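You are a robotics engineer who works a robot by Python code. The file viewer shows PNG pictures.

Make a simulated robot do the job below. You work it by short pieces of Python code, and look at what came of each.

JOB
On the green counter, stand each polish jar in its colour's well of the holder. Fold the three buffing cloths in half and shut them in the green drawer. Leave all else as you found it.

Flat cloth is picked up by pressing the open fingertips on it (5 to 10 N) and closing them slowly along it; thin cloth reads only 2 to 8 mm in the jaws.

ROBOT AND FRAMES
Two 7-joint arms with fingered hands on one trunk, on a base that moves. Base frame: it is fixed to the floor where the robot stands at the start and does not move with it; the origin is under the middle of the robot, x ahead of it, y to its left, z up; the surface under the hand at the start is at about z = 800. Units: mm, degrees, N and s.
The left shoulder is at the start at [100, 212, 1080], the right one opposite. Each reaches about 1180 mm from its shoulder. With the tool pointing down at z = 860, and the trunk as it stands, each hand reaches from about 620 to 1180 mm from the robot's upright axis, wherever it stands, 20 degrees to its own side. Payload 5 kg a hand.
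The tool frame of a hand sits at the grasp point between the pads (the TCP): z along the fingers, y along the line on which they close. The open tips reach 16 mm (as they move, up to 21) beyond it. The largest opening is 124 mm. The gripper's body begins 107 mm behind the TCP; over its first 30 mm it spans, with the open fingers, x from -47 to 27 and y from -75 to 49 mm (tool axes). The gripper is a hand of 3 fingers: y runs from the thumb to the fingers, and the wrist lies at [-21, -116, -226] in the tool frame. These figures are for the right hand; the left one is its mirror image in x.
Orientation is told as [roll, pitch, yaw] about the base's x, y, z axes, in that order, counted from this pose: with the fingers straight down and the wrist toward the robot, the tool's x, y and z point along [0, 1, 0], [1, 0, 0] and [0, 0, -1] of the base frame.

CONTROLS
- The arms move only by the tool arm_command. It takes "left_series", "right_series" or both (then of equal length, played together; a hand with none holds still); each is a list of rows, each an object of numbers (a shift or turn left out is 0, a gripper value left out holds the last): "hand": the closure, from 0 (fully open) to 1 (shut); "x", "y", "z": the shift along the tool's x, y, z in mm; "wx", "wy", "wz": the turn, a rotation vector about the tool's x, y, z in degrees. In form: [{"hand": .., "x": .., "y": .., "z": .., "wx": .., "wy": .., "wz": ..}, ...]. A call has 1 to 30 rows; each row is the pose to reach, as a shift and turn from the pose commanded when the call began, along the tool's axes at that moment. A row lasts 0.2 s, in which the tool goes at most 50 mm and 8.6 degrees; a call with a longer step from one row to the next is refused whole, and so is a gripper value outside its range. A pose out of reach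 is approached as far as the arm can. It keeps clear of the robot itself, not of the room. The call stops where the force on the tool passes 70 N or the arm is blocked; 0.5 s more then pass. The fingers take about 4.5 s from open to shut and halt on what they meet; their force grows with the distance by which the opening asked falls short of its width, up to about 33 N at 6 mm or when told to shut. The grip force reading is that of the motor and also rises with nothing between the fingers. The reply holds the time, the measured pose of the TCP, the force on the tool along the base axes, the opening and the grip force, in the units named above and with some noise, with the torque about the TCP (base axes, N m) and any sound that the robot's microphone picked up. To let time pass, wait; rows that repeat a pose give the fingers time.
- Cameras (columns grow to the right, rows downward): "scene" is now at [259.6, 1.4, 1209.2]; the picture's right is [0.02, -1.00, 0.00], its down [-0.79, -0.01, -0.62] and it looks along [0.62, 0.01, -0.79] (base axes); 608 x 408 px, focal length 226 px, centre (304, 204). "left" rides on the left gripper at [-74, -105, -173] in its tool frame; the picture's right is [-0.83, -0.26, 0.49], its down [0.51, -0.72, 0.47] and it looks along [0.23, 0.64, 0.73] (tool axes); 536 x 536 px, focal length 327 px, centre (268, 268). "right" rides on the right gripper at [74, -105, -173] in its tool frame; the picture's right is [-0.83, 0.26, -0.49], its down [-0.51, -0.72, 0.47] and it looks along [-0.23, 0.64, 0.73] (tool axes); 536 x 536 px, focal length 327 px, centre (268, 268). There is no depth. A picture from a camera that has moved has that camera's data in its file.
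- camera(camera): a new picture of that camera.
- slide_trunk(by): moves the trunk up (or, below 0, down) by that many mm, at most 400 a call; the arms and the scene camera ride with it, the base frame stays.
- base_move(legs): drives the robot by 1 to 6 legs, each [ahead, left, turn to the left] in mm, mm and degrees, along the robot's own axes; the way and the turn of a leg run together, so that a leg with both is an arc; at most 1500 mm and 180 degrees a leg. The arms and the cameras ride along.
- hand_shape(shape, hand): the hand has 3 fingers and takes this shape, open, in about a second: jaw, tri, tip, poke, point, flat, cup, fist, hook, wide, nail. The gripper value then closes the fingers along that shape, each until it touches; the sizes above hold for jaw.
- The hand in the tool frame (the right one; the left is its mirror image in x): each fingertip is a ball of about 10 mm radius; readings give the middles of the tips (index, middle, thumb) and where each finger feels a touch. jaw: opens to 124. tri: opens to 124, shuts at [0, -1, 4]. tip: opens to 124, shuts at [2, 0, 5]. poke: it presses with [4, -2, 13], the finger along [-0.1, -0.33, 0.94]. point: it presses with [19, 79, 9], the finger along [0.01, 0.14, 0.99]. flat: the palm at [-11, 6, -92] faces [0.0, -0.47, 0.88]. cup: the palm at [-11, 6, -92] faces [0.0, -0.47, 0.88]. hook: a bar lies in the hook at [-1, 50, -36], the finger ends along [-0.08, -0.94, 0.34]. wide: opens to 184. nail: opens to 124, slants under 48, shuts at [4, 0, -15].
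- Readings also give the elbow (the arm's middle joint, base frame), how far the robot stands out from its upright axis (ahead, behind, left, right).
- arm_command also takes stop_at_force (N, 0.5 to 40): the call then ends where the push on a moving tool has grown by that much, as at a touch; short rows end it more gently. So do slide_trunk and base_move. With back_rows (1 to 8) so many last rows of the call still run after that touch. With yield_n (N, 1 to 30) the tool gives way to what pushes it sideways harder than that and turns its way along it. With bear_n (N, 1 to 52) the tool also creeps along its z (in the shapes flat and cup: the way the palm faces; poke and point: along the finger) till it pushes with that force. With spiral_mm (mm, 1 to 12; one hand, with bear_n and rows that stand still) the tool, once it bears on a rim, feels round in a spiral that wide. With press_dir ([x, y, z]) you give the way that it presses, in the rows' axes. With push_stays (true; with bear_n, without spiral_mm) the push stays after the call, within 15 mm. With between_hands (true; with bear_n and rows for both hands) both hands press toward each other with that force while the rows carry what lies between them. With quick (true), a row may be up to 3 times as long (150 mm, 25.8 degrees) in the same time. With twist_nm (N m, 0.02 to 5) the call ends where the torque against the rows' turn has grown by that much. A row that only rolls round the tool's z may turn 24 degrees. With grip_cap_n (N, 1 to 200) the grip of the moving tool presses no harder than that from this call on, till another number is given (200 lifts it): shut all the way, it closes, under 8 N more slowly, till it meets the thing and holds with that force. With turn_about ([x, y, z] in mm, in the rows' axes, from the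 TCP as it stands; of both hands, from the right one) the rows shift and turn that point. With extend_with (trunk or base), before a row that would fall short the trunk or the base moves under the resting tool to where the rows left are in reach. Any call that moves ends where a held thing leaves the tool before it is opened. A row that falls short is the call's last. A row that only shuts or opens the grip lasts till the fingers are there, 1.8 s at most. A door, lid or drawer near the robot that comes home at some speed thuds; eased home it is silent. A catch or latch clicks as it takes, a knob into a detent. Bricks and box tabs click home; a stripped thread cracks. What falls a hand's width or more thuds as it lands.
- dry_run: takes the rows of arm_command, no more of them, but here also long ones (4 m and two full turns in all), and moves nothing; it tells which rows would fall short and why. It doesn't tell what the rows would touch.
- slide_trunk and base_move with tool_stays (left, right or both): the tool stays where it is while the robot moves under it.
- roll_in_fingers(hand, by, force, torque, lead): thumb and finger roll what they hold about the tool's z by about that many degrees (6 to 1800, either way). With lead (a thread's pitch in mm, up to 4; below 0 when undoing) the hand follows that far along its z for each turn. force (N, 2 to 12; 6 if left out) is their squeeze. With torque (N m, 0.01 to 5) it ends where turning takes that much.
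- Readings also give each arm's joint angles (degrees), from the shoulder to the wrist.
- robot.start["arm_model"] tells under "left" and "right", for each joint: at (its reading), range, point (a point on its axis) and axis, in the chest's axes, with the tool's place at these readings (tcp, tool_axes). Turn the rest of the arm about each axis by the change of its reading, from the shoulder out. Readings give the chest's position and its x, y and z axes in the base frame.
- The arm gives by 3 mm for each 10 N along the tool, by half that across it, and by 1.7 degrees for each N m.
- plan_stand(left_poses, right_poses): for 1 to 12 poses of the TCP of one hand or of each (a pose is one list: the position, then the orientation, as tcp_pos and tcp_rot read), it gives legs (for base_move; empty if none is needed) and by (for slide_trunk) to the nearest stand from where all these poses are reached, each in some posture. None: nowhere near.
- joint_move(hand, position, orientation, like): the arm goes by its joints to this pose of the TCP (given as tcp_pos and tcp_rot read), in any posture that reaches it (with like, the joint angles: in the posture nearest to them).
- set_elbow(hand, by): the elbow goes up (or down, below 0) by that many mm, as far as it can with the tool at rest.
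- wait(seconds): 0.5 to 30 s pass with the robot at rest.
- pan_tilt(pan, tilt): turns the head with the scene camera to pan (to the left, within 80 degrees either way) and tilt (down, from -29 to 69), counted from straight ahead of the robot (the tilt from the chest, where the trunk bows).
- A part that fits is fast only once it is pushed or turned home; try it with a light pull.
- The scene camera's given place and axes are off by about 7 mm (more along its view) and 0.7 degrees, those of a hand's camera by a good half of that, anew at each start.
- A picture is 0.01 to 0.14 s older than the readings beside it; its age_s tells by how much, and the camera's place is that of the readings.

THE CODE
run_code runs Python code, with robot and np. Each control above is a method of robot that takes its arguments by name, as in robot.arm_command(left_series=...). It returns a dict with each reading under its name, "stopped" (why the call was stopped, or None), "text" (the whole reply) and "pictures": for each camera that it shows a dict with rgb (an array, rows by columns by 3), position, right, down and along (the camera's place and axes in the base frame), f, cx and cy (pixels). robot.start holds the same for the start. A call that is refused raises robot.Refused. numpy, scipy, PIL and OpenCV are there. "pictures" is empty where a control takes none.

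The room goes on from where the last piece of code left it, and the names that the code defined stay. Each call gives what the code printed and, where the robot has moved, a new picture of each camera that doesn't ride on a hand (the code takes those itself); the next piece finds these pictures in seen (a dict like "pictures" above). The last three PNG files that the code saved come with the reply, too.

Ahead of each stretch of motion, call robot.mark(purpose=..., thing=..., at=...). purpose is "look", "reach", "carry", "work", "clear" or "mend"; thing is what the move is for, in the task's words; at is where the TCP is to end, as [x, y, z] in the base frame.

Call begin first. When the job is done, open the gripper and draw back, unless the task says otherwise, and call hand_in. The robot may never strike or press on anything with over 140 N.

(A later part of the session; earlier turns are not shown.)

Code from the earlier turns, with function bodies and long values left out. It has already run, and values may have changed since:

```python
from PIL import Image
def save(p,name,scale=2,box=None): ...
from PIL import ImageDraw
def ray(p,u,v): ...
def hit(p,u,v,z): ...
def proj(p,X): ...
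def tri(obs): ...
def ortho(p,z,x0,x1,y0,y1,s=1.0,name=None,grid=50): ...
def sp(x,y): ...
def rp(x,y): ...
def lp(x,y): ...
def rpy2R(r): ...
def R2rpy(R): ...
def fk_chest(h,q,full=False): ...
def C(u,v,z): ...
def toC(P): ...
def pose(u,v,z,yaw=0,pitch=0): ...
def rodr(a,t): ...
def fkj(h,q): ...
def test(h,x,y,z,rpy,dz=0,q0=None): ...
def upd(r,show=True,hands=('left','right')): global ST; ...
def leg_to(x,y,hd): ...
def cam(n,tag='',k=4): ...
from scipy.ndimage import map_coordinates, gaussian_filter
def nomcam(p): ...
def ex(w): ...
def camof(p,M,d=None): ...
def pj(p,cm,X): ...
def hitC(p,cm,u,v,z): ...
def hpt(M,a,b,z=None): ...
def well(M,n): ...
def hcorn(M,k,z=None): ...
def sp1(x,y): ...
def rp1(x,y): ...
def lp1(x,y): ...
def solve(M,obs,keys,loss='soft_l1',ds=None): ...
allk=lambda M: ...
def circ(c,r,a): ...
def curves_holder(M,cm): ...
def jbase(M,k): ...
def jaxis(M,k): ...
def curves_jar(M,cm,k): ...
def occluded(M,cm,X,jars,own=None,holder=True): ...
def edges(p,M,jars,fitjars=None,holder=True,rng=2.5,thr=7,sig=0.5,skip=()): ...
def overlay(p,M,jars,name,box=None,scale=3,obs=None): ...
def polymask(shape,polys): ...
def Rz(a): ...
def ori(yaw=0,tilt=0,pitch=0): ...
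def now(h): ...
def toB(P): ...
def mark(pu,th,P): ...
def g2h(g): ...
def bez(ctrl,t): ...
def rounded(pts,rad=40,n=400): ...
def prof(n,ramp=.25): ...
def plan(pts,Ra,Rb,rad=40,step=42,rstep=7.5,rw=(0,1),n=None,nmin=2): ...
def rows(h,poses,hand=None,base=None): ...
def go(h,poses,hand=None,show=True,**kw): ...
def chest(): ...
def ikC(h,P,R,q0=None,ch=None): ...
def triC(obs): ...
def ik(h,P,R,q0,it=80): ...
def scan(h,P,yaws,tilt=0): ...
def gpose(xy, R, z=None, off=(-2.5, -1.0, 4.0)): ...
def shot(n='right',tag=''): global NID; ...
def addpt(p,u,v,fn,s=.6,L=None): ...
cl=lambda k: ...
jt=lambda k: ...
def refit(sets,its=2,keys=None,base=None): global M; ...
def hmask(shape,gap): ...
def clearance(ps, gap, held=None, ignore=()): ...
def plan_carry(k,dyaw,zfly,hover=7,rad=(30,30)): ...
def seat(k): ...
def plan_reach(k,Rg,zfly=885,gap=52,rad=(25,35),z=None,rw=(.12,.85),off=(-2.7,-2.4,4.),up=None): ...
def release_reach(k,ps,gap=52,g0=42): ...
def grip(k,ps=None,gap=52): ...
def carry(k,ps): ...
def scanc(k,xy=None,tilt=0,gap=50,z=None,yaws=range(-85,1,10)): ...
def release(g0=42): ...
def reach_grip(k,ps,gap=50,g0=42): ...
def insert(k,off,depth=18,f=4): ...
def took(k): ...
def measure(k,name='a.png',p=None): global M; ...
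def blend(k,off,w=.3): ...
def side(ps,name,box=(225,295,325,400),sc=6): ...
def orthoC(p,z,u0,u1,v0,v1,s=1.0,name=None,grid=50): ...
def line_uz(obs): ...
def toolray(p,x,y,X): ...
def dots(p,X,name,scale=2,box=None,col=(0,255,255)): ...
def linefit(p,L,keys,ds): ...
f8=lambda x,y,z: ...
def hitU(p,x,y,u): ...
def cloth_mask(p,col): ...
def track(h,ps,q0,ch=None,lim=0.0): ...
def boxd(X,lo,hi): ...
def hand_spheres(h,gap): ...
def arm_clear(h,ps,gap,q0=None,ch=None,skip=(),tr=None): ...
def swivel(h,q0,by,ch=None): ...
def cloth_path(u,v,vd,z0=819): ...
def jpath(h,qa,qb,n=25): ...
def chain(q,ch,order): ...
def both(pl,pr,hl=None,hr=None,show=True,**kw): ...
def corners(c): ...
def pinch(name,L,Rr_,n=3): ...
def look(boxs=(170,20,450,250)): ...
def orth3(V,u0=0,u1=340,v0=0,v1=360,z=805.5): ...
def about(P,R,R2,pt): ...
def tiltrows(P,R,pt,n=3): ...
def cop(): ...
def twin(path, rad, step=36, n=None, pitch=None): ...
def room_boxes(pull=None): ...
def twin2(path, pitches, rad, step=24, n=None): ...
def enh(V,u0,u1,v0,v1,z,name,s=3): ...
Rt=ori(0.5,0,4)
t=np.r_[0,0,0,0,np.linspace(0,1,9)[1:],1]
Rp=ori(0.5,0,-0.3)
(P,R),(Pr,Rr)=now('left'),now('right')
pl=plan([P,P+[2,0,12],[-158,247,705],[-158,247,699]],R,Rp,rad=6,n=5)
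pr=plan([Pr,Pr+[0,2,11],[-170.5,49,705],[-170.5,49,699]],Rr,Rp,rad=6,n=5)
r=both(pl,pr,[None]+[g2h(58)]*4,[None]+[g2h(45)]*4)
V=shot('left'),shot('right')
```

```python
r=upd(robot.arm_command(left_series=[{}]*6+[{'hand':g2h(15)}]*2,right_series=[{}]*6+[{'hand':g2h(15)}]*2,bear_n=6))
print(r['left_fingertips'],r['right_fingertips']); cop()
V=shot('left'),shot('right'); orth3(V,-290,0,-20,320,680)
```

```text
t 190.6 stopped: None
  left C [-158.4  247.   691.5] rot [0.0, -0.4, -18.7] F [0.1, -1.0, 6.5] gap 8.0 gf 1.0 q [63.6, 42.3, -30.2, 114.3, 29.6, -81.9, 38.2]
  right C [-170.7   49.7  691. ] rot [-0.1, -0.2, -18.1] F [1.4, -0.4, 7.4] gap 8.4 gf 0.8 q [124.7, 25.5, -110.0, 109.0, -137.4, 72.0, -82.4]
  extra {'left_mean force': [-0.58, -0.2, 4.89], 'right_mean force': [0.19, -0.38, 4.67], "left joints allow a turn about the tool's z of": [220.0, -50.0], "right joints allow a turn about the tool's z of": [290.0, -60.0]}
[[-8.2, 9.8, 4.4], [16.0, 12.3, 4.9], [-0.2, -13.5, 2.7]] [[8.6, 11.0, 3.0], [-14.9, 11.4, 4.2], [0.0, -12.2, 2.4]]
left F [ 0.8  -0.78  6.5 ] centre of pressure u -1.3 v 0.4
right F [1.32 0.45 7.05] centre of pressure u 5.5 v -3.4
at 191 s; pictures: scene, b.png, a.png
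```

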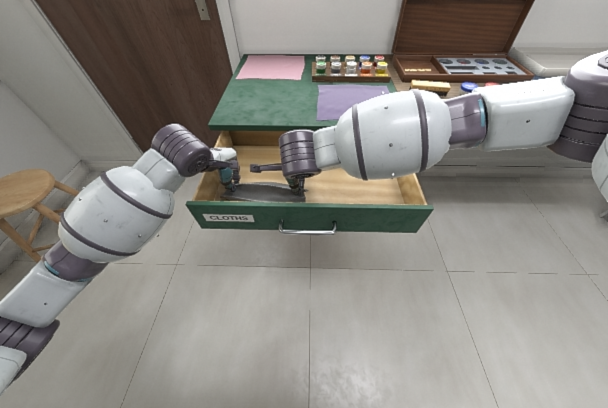

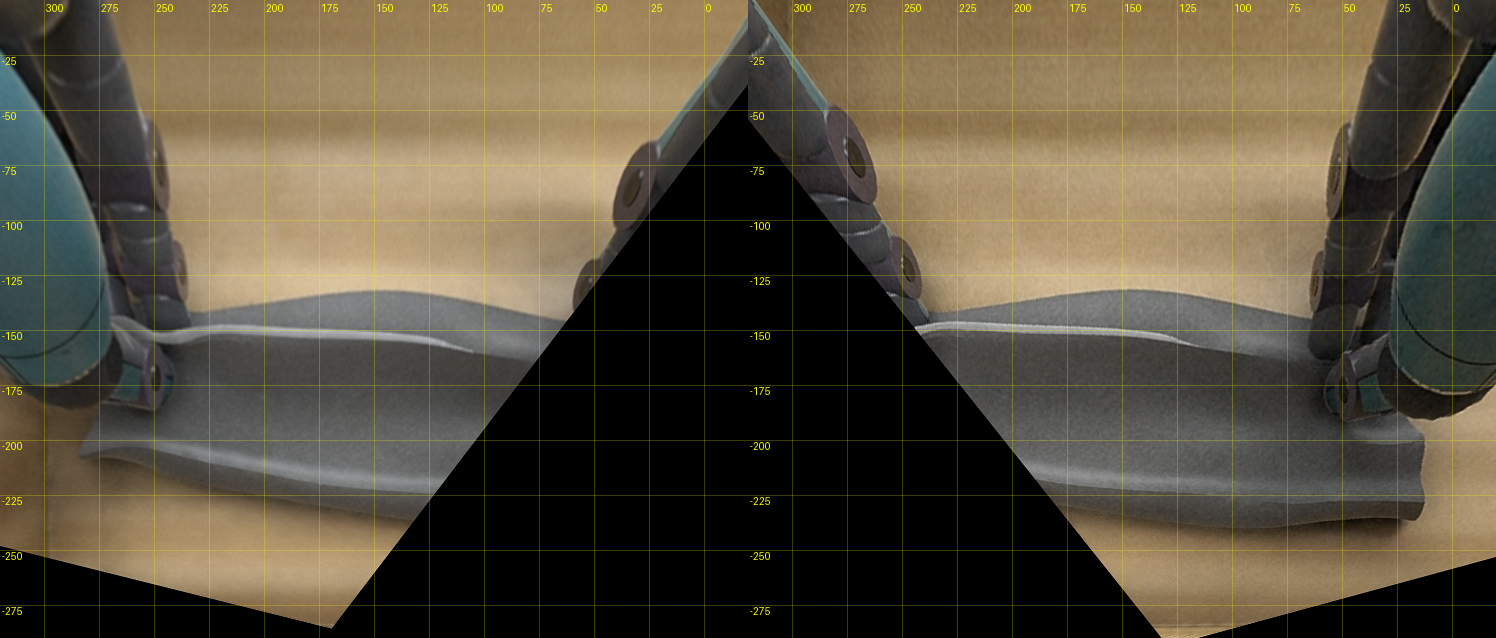

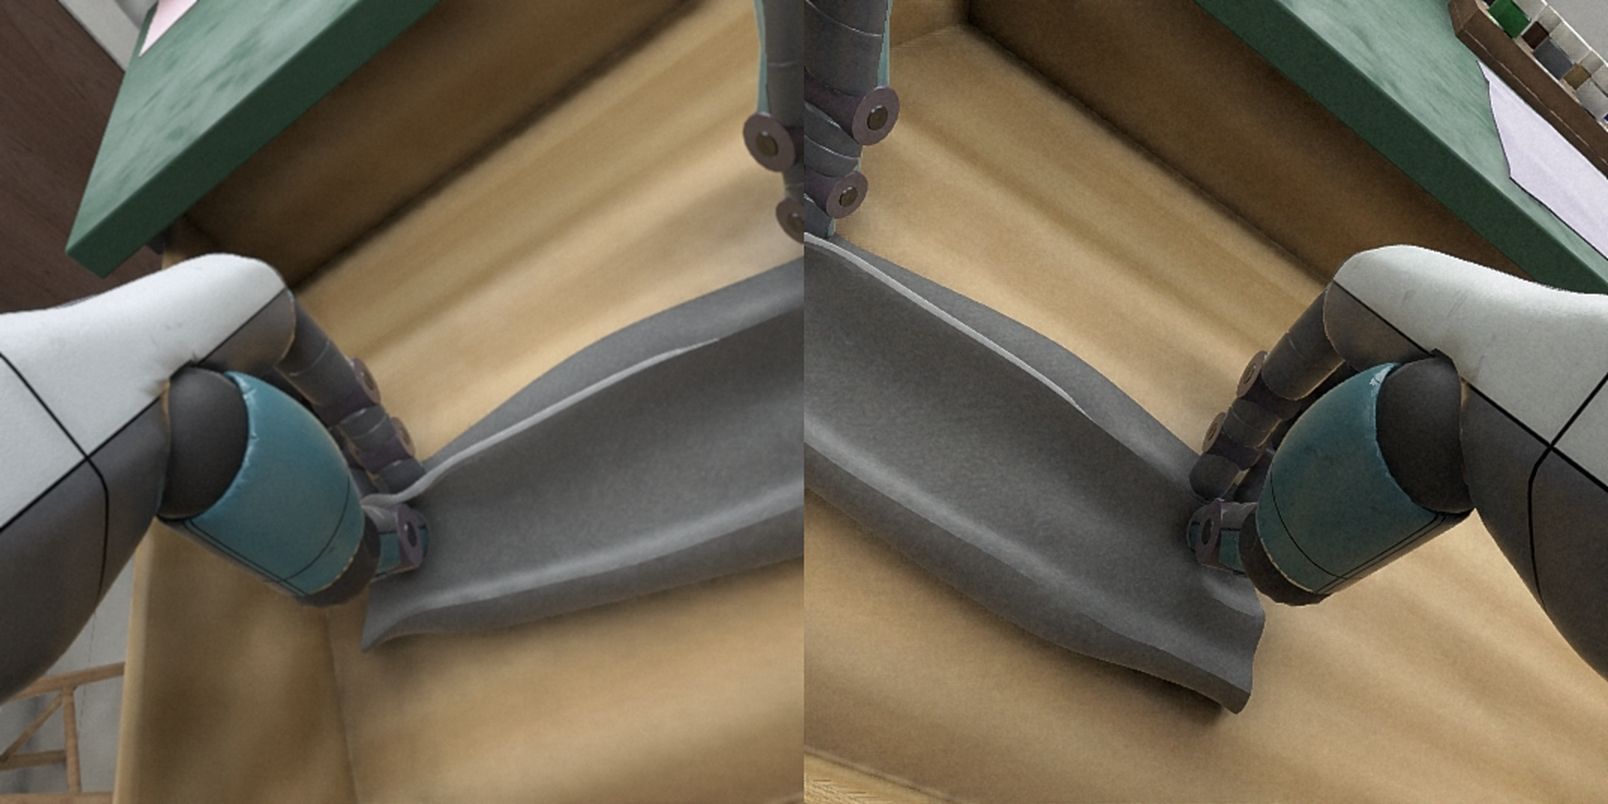

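```python
r=upd(robot.arm_command(left_series=[{}]*2+[{'hand':g2h(60)}]*2,right_series=[{}]*2+[{'hand':g2h(50)}]*2,bear_n=6))
print(r['left_fingertips'],r['right_fingertips']); cop()
V=shot('left'),shot('right'); orth3(V,-290,0,-20,320,680)
```

```text
t 192.5 stopped: None
  left C [-157.2  246.9  688.7] rot [0.1, -0.1, -18.6] F [0.6, -0.9, 2.7] gap 42.7 gf 18.3 q [63.6, 42.2, -30.3, 114.1, 29.6, -82.0, 38.2]
  right C [-170.4   49.6  688.5] rot [-0.2, 0.0, -18.1] F [1.0, -0.2, 3.1] gap 38.8 gf 0.0 q [124.6, 25.5, -110.0, 108.9, -137.4, 72.0, -82.3]
  extra {'left_mean force': [-0.16, -0.28, 6.08], 'right_mean force': [0.2, -0.47, 7.02], "left joints allow a turn about the tool's z of": [220.0, -50.0], "right joints allow a turn about the tool's z of": [290.0, -60.0]}
[[-7.4, 20.8, 2.3], [15.2, 32.6, 1.7], [-1.5, -8.0, -3.4]] [[7.5, 19.0, 1.0], [-15.2, 29.1, 2.0], [2.8, -5.4, -3.9]]
left F [ 1.24 -0.53  2.7 ] centre of pressure u -25.7 v 12.2
right F [0.88 0.51 2.75] centre of pressure u 7.4 v -15.9
at 193 s; pictures: scene, b.png, a.png
```

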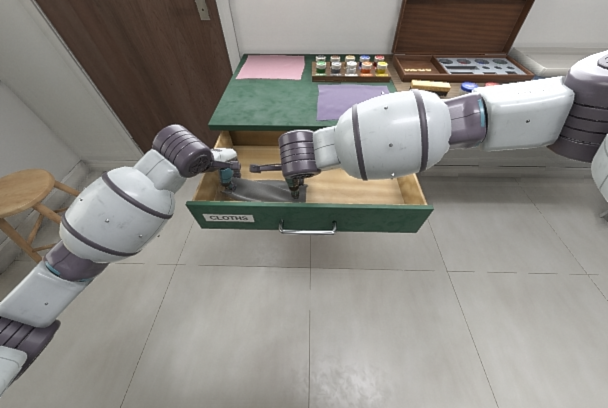

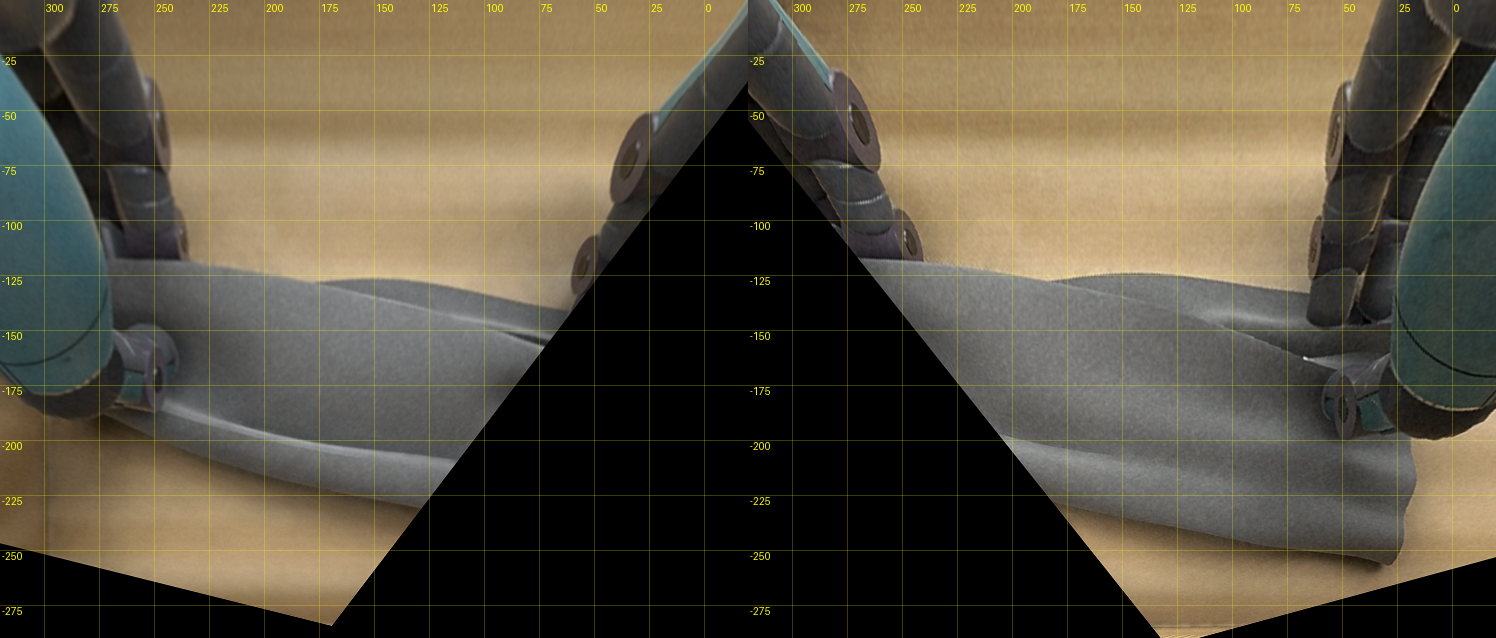

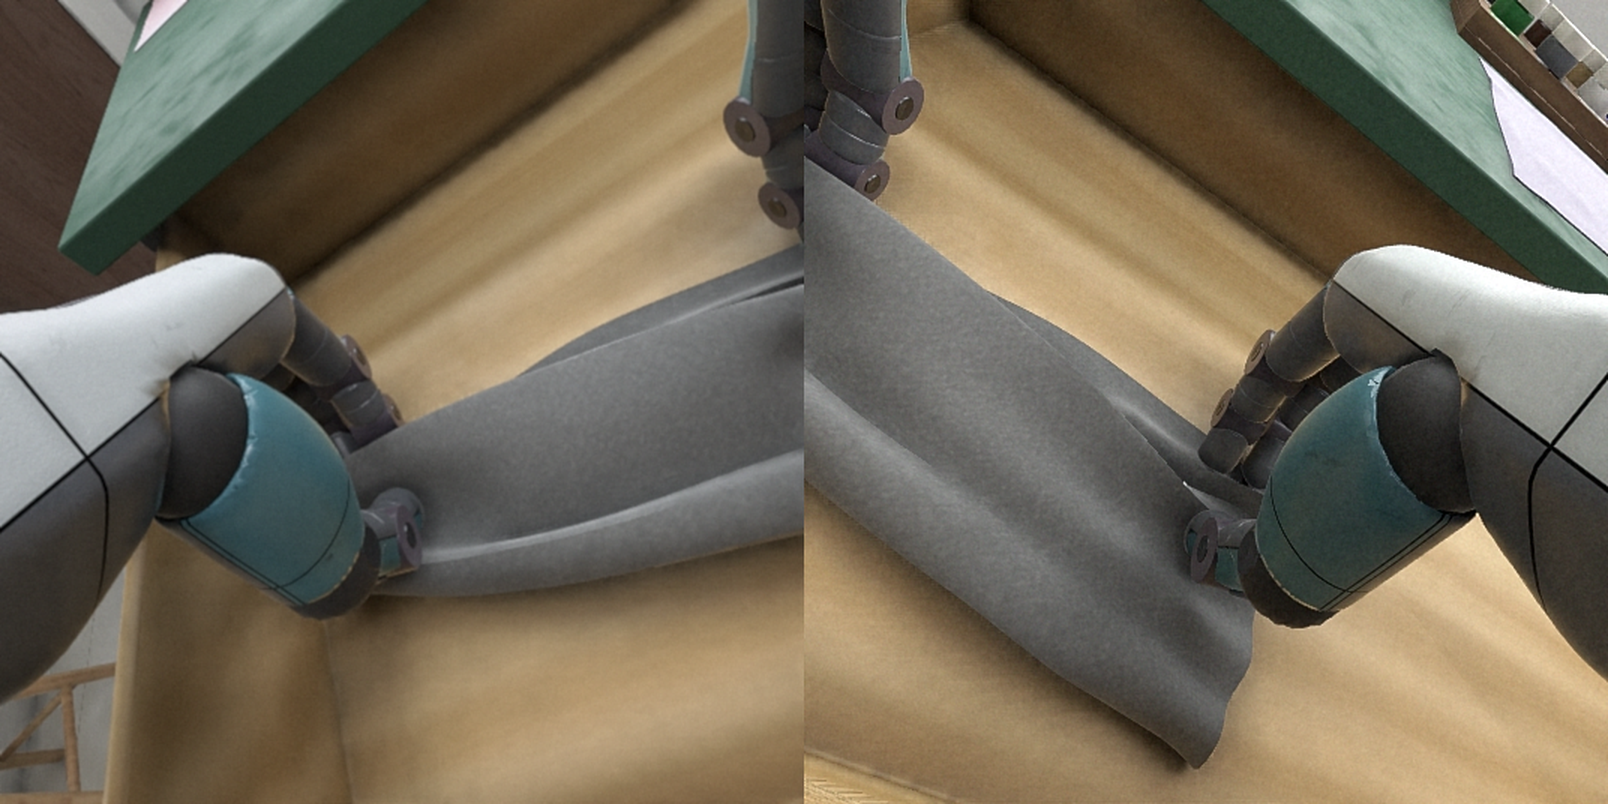

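```python
(P,R),(Pr,Rr)=now('left'),now('right')
mark('mend','grey buffing cloth',(P+Pr)/2+[0,0,95])
pl=plan([P,P+[-5,0,95]],R,Rp,n=6); pr=plan([Pr,Pr+[5,-5,95]],Rr,Rp,n=6)
r=both(pl,pr); print(r['left_fingertips'],r['right_fingertips'])
V=shot('left'),shot('right'),shot('scene'); orth3(V,-290,0,-20,320,680); save(V[2],'c.png',8,(190,135,330,215))
```

```text
t 194.1 stopped: stopped in row 3 (left hand): the held thing left the tool; the commanded pose is now the measured one
  left C [-160.4  247.1  730.9] rot [0.0, 0.1, -18.1] F [-0.1, -0.6, -0.1] gap 54.2 gf 0.1 q [66.3, 42.4, -29.0, 116.3, 31.9, -86.9, 38.5]
  right C [-168.5   46.6  730.9] rot [-0.2, 0.1, -18.1] F [0.3, -0.4, 0.1] gap 51.1 gf 0.0 q [127.5, 26.6, -108.0, 110.6, -133.6, 73.5, -84.4]
  extra {"left joints allow a turn about the tool's z of": [220.0, -50.0], "right joints allow a turn about the tool's z of": [280.0, -60.0], 'stopped in row 3 (left hand)': 'the held thing left the tool; the commanded pose is now the measured one'}
[[-7.7, 38.4, 4.7], [14.6, 39.1, 4.9], [0.2, -39.4, 2.7]] [[10.0, 35.0, 5.3], [-16.1, 34.7, 4.6], [0.0, -36.8, 4.1]]
at 194 s; pictures: scene, b.png, a.png, c.png
```

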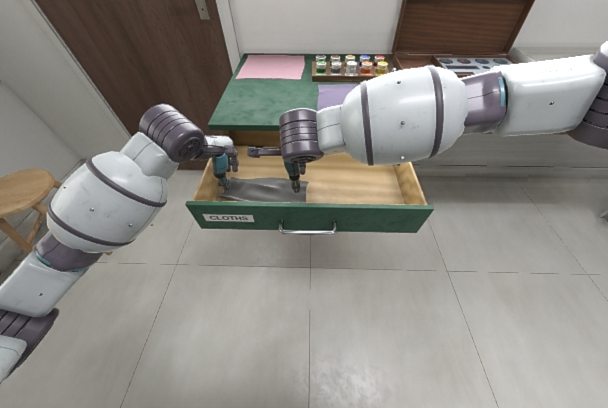

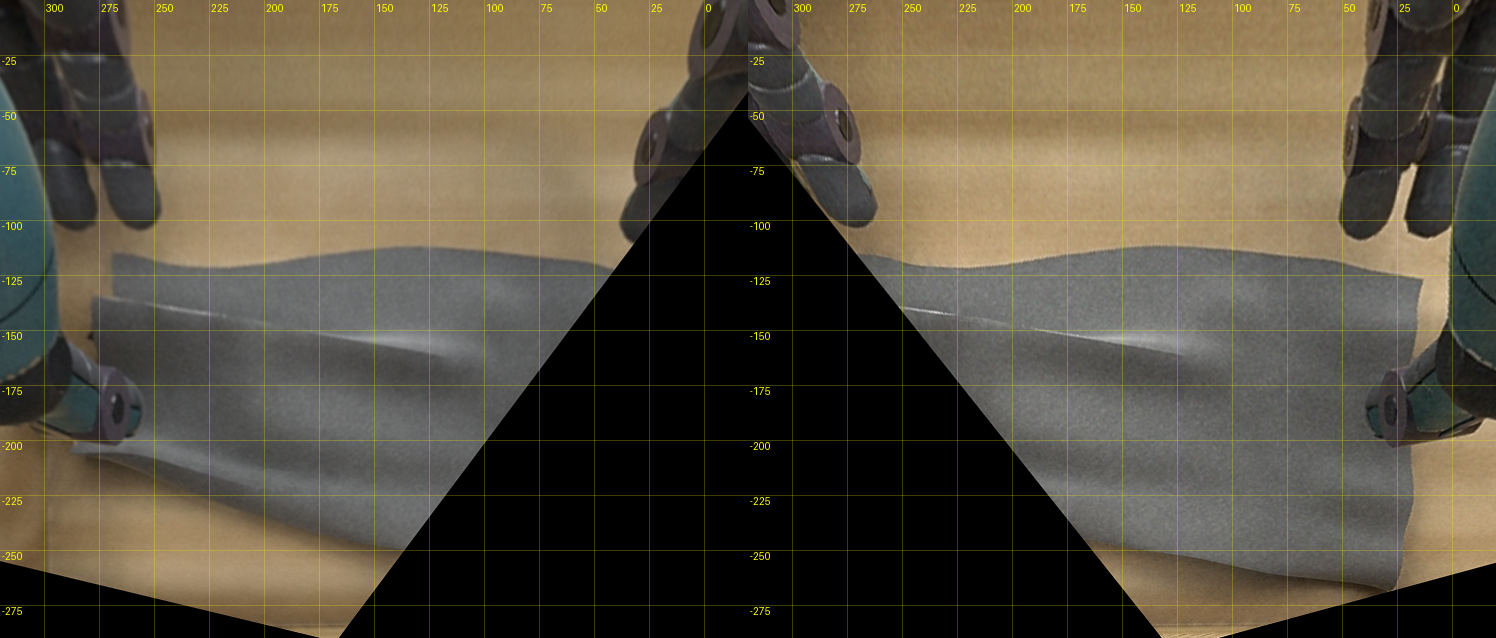

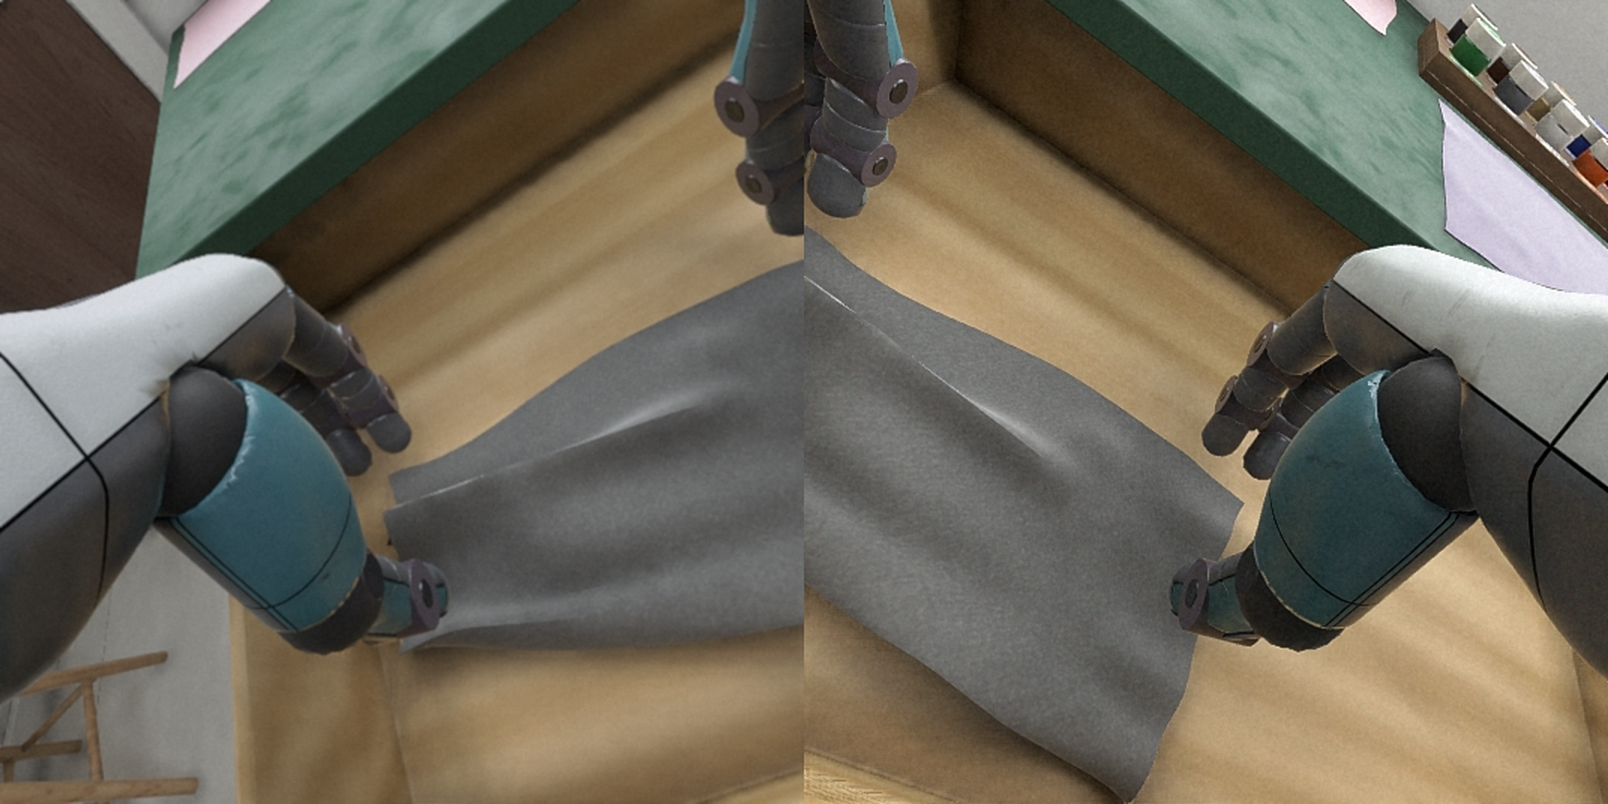

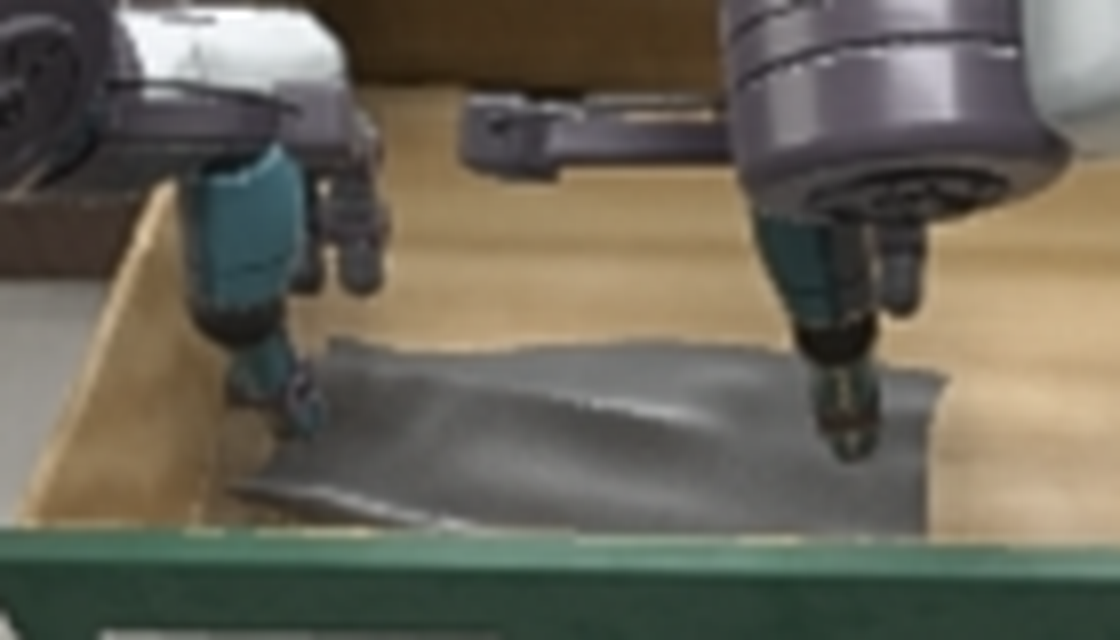

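```python
mark('mend','grey buffing cloth',[-153,143,692])
(P,R),(Pr,Rr)=now('left'),now('right')
pl=plan([P,[-147,242,712],[-147,242,698]],R,Rp,rad=10,n=7); pr=plan([Pr,[-159,44,712],[-159,44,698]],Rr,Rp,rad=10,n=7)
r=both(pl,pr,g2h(24),g2h(32)); print(r['left_fingertips'],r['right_fingertips'])
V=shot('left'),shot('right'); orth3(V,-290,0,-20,320,680)
```

```text
t 196.1 stopped: None
  left C [-146.9  241.5  698.6] rot [0.0, 0.2, -18.1] F [-0.3, -0.2, 0.1] gap 22.0 gf 0.1 q [65.4, 40.7, -30.4, 113.0, 29.5, -83.7, 37.9]
  right C [-159.4   43.8  698.5] rot [-0.2, 0.1, -18.1] F [0.1, -0.5, 0.3] gap 32.5 gf 0.1 q [125.1, 26.2, -109.1, 108.1, -136.2, 71.5, -84.3]
  extra {"left joints allow a turn about the tool's z of": [220.0, -50.0], "right joints allow a turn about the tool's z of": [290.0, -60.0]}
[[-7.8, 21.4, 4.9], [15.1, 22.0, 4.5], [0.5, -22.8, 4.0]] [[8.7, 25.7, 5.1], [-15.5, 26.0, 5.0], [0.2, -26.8, 3.2]]
at 196 s; pictures: scene, b.png, a.png
```

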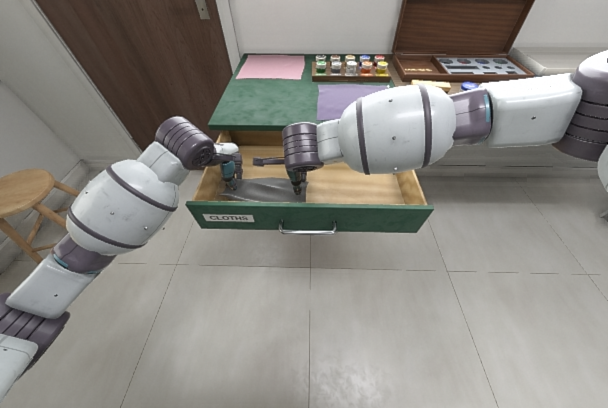

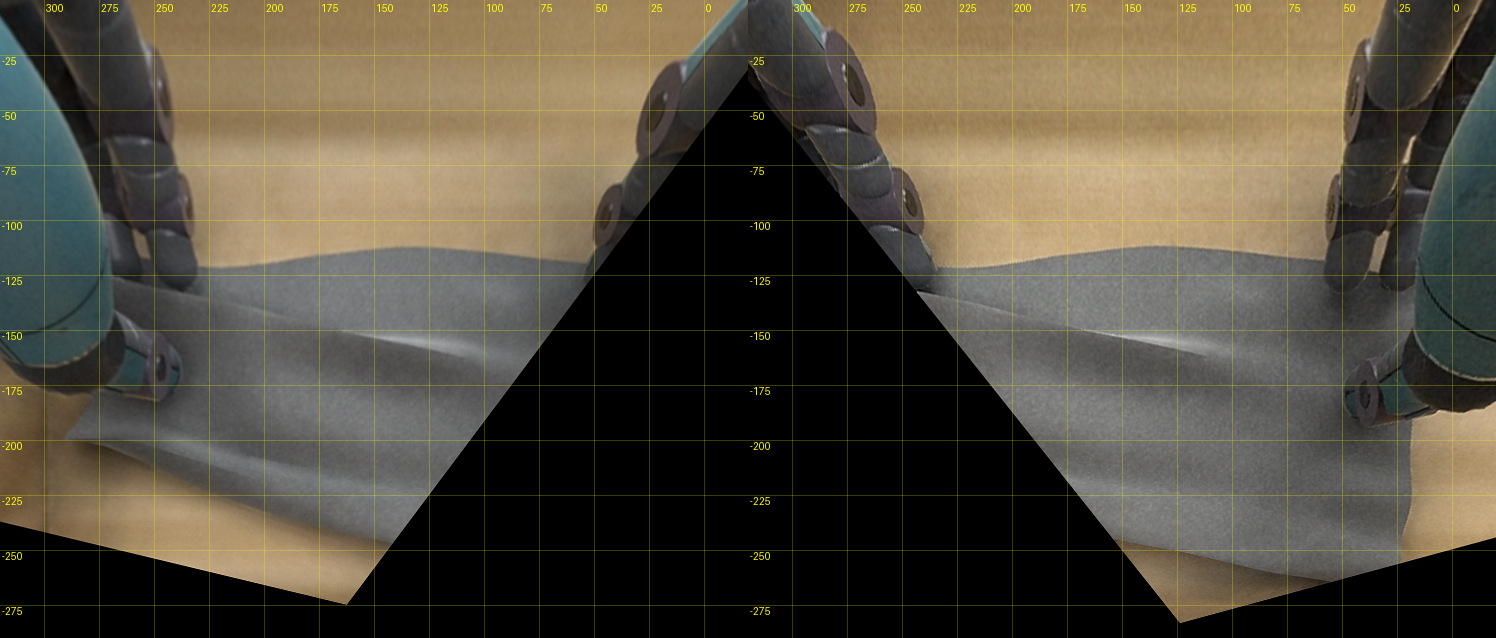

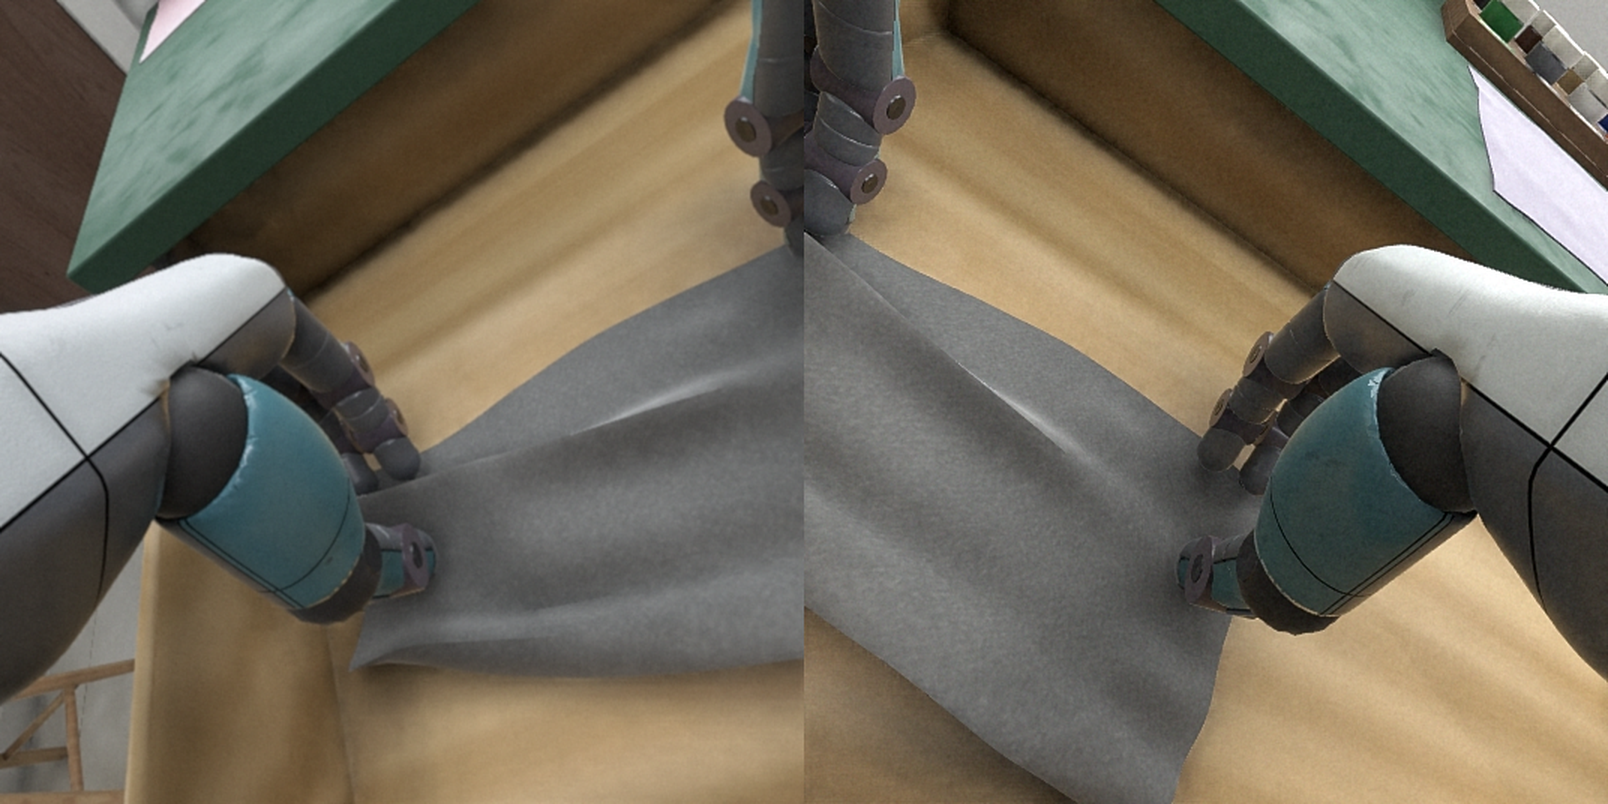

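```python
import inspect
print(now('left'),now('right'))
pl_=shot('left'); pr_=shot('right'); ps_=shot('scene')
save(pl_,'a.png',2); save(pr_,'b.png',2); save(ps_,'c.png',2)
```

```text
(array([-146.9 ,  241.49,  698.6 ]), array([[-0.01,  1.  , -0.  ],
       [ 1.  ,  0.01, -0.  ],
       [ 0.  , -0.  , -1.  ]])) (array([-159.38,   43.75,  698.5 ]), array([[-0.01,  1.  , -0.  ],
       [ 1.  ,  0.01, -0.  ],
       [-0.  , -0.  , -1.  ]]))
at 196 s; pictures: a.png, b.png, c.png
```

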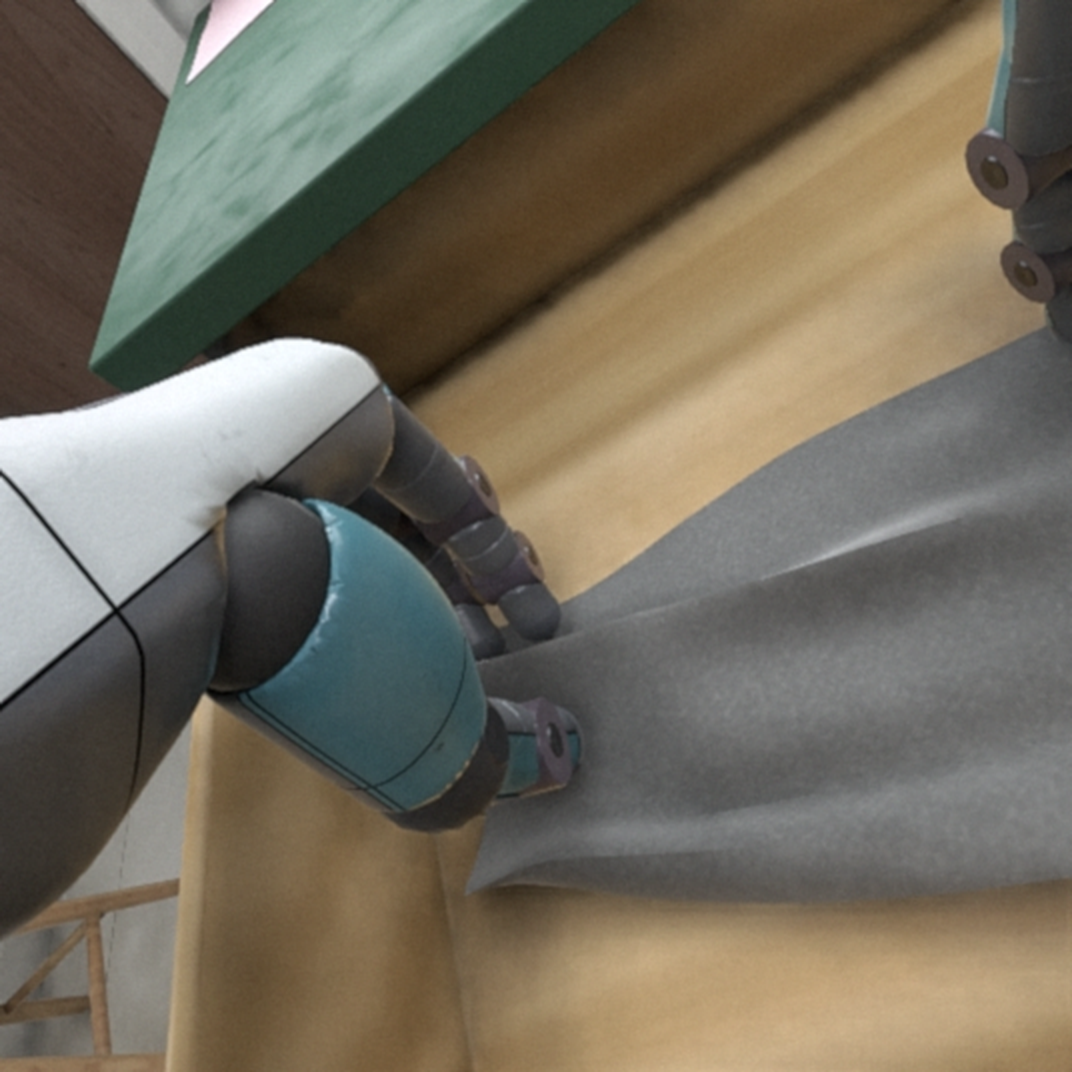

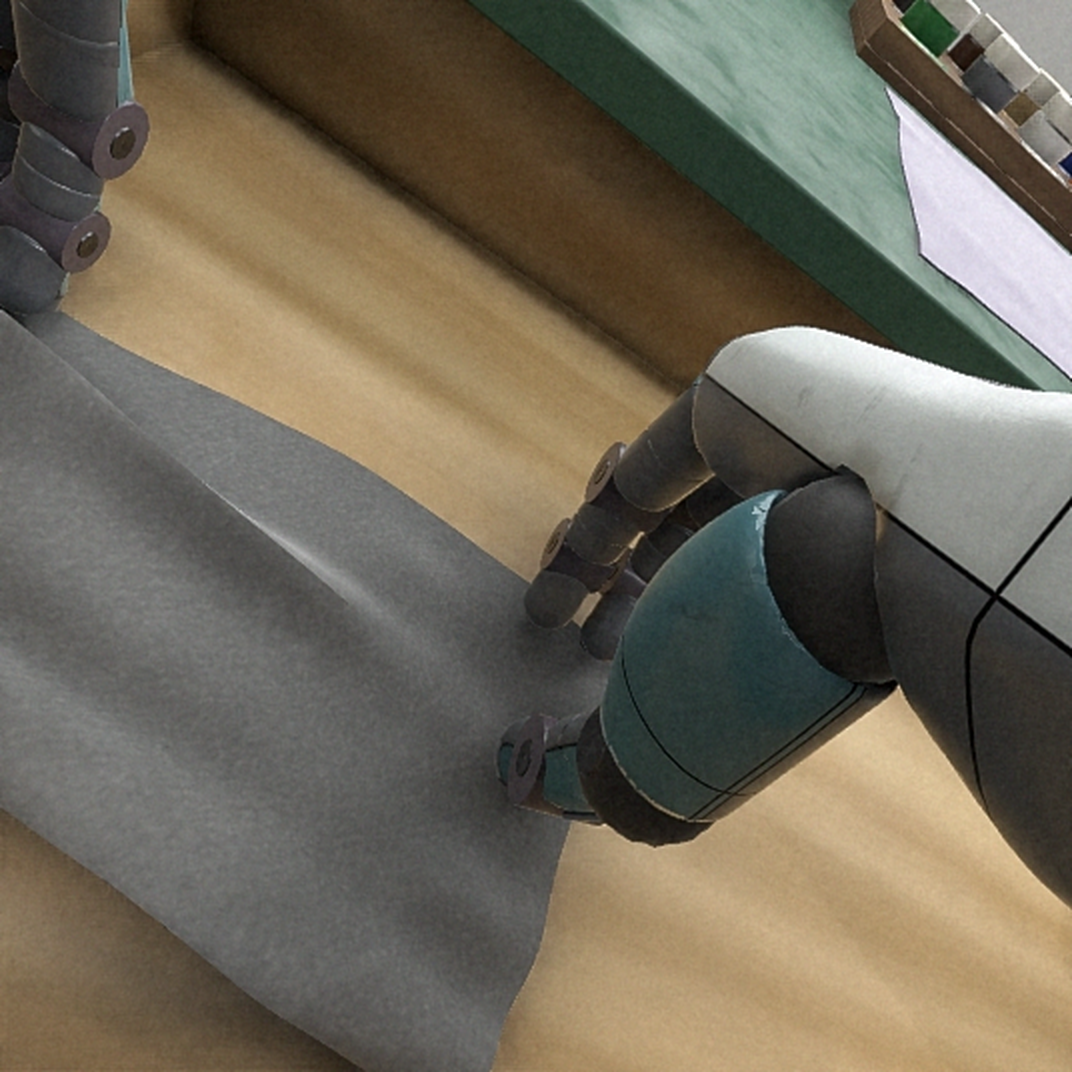

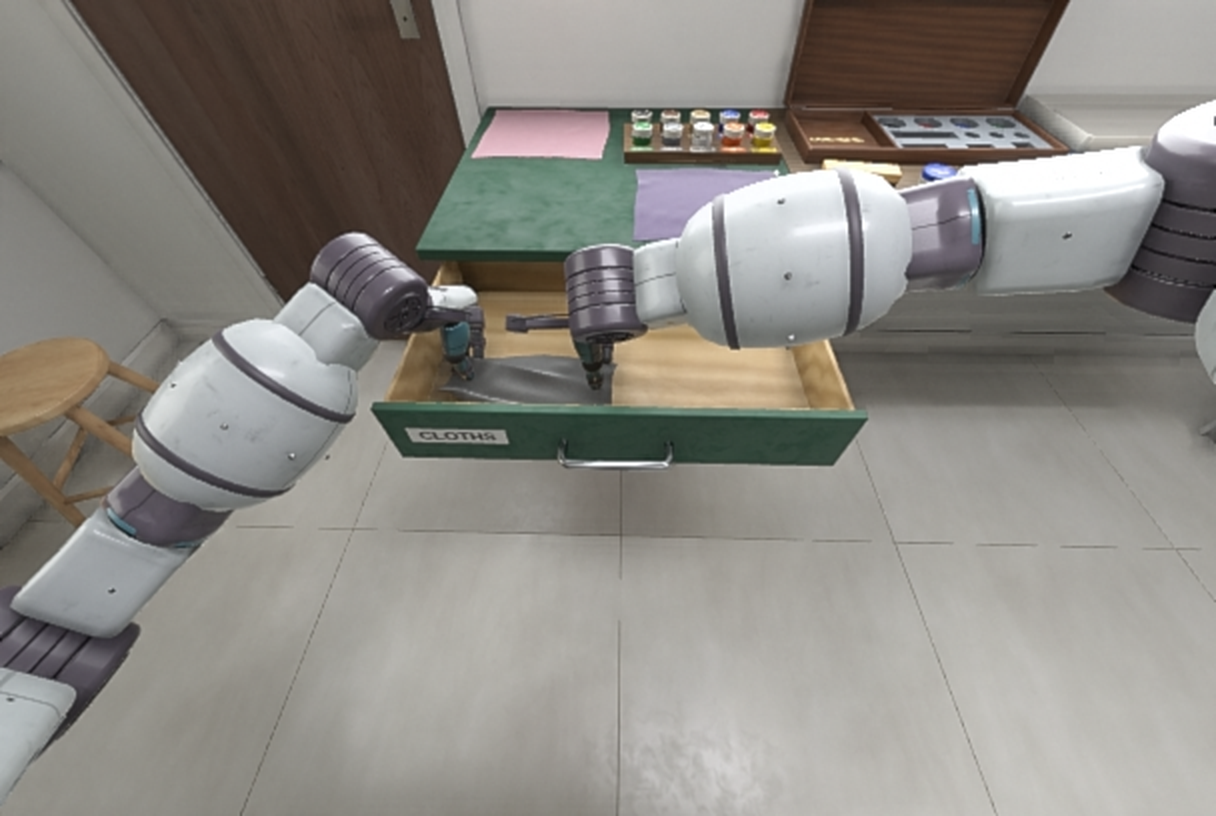

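```python
mark('mend','grey buffing cloth',(now('left')[0]+now('right')[0])/2)
rr=[{}]*6+[{'hand':1.0}]*4
r=upd(robot.arm_command(left_series=rr,right_series=rr,bear_n=6))
print(r['text'][:1500])
l,r_,s=look()
```

```text
t 199.9 stopped: None
  left C [-148.   242.2  692.3] rot [0.1, 0.1, -18.1] F [-0.2, -0.1, 6.1] gap 0.0 gf 33.0 q [64.8, 40.7, -30.4, 112.7, 29.0, -83.0, 37.8]
  right C [-159.6   44.5  692.9] rot [-0.1, 0.0, -18.1] F [0.8, 0.5, 6.3] gap 0.0 gf 33.3 q [124.5, 26.1, -109.2, 107.7, -136.9, 71.2, -84.2]
  extra {'left_mean force': [-0.7, -0.17, 4.92], 'right_mean force': [0.02, -0.26, 4.96], "left joints allow a turn about the tool's z of": [220.0, -50.0], "right joints allow a turn about the tool's z of": [290.0, -60.0]}
clock: 199.9
left_tcp_pos: [380.6, 317.3, 692.3]
left_tcp_rot: [0.1, 0.1, -18.1]
left_ft_force: [-0.2, -0.1, 6.1]
left_mean force: [-0.7, -0.17, 4.92]
left_torque: [0.04, -0.05, 0.02]
left_finger_gap: 0.0
left_finger_force: 33.0
left_shape: jaw
left_fingertips: [[-9.4, 4.1, 5.1], [16.2, 6.0, 4.2], [0.6, -13.9, 4.1]]
left_joint angles: [64.8, 40.7, -30.4, 112.7, 29.0, -83.0, 37.8]
left_elbow: [39.2, 717.0, 773.0]
right_tcp_pos: [305.7, 134.0, 692.9]
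right_tcp_rot: [-0.1, 0.0, -18.1]
right_ft_force: [0.8, 0.5, 6.3]
right_mean force: [0.02, -0.26, 4.96]
right_torque: [0.17, 0.03, 0.06]
right_finger_gap: 0.0
right_finger_force: 33.3
right_shape: jaw
right_fingertips: [[8.6, 2.6, 5.3], [-17.8, 1.0, 4.4], [-1.4, -10.2, 3.6]]
right_joint angles: [124.5, 26.1, -109.2, 107.7, -136.9, 71.2, -84.2]
right_elbow: [-20.0, -213.0, 1061.9]
left joints allow a turn about the tool's z of: [220.0, -50.0]
right joints allow a turn about the tool's z of: [290.0, -60.0]
trunk travel left (down, up): [-276.0, 288.0]
robot x, y, heading: [-414.3, 329.7, -18.6]
stands out: [810.0, 300.0, 610.0, 480.0]
chest position: [-334.4, 303.9, 1099.1]
chest axes: [[0.7674, -0.2545, -0.5885], [0.3148, 0.9491, 0.0001], [0.5585, -0.1854, 0.8085]]
head pan, tilt: [1.0, 52.0]
at 200 s; pictures: scene, a.png, b.png, c.png
```

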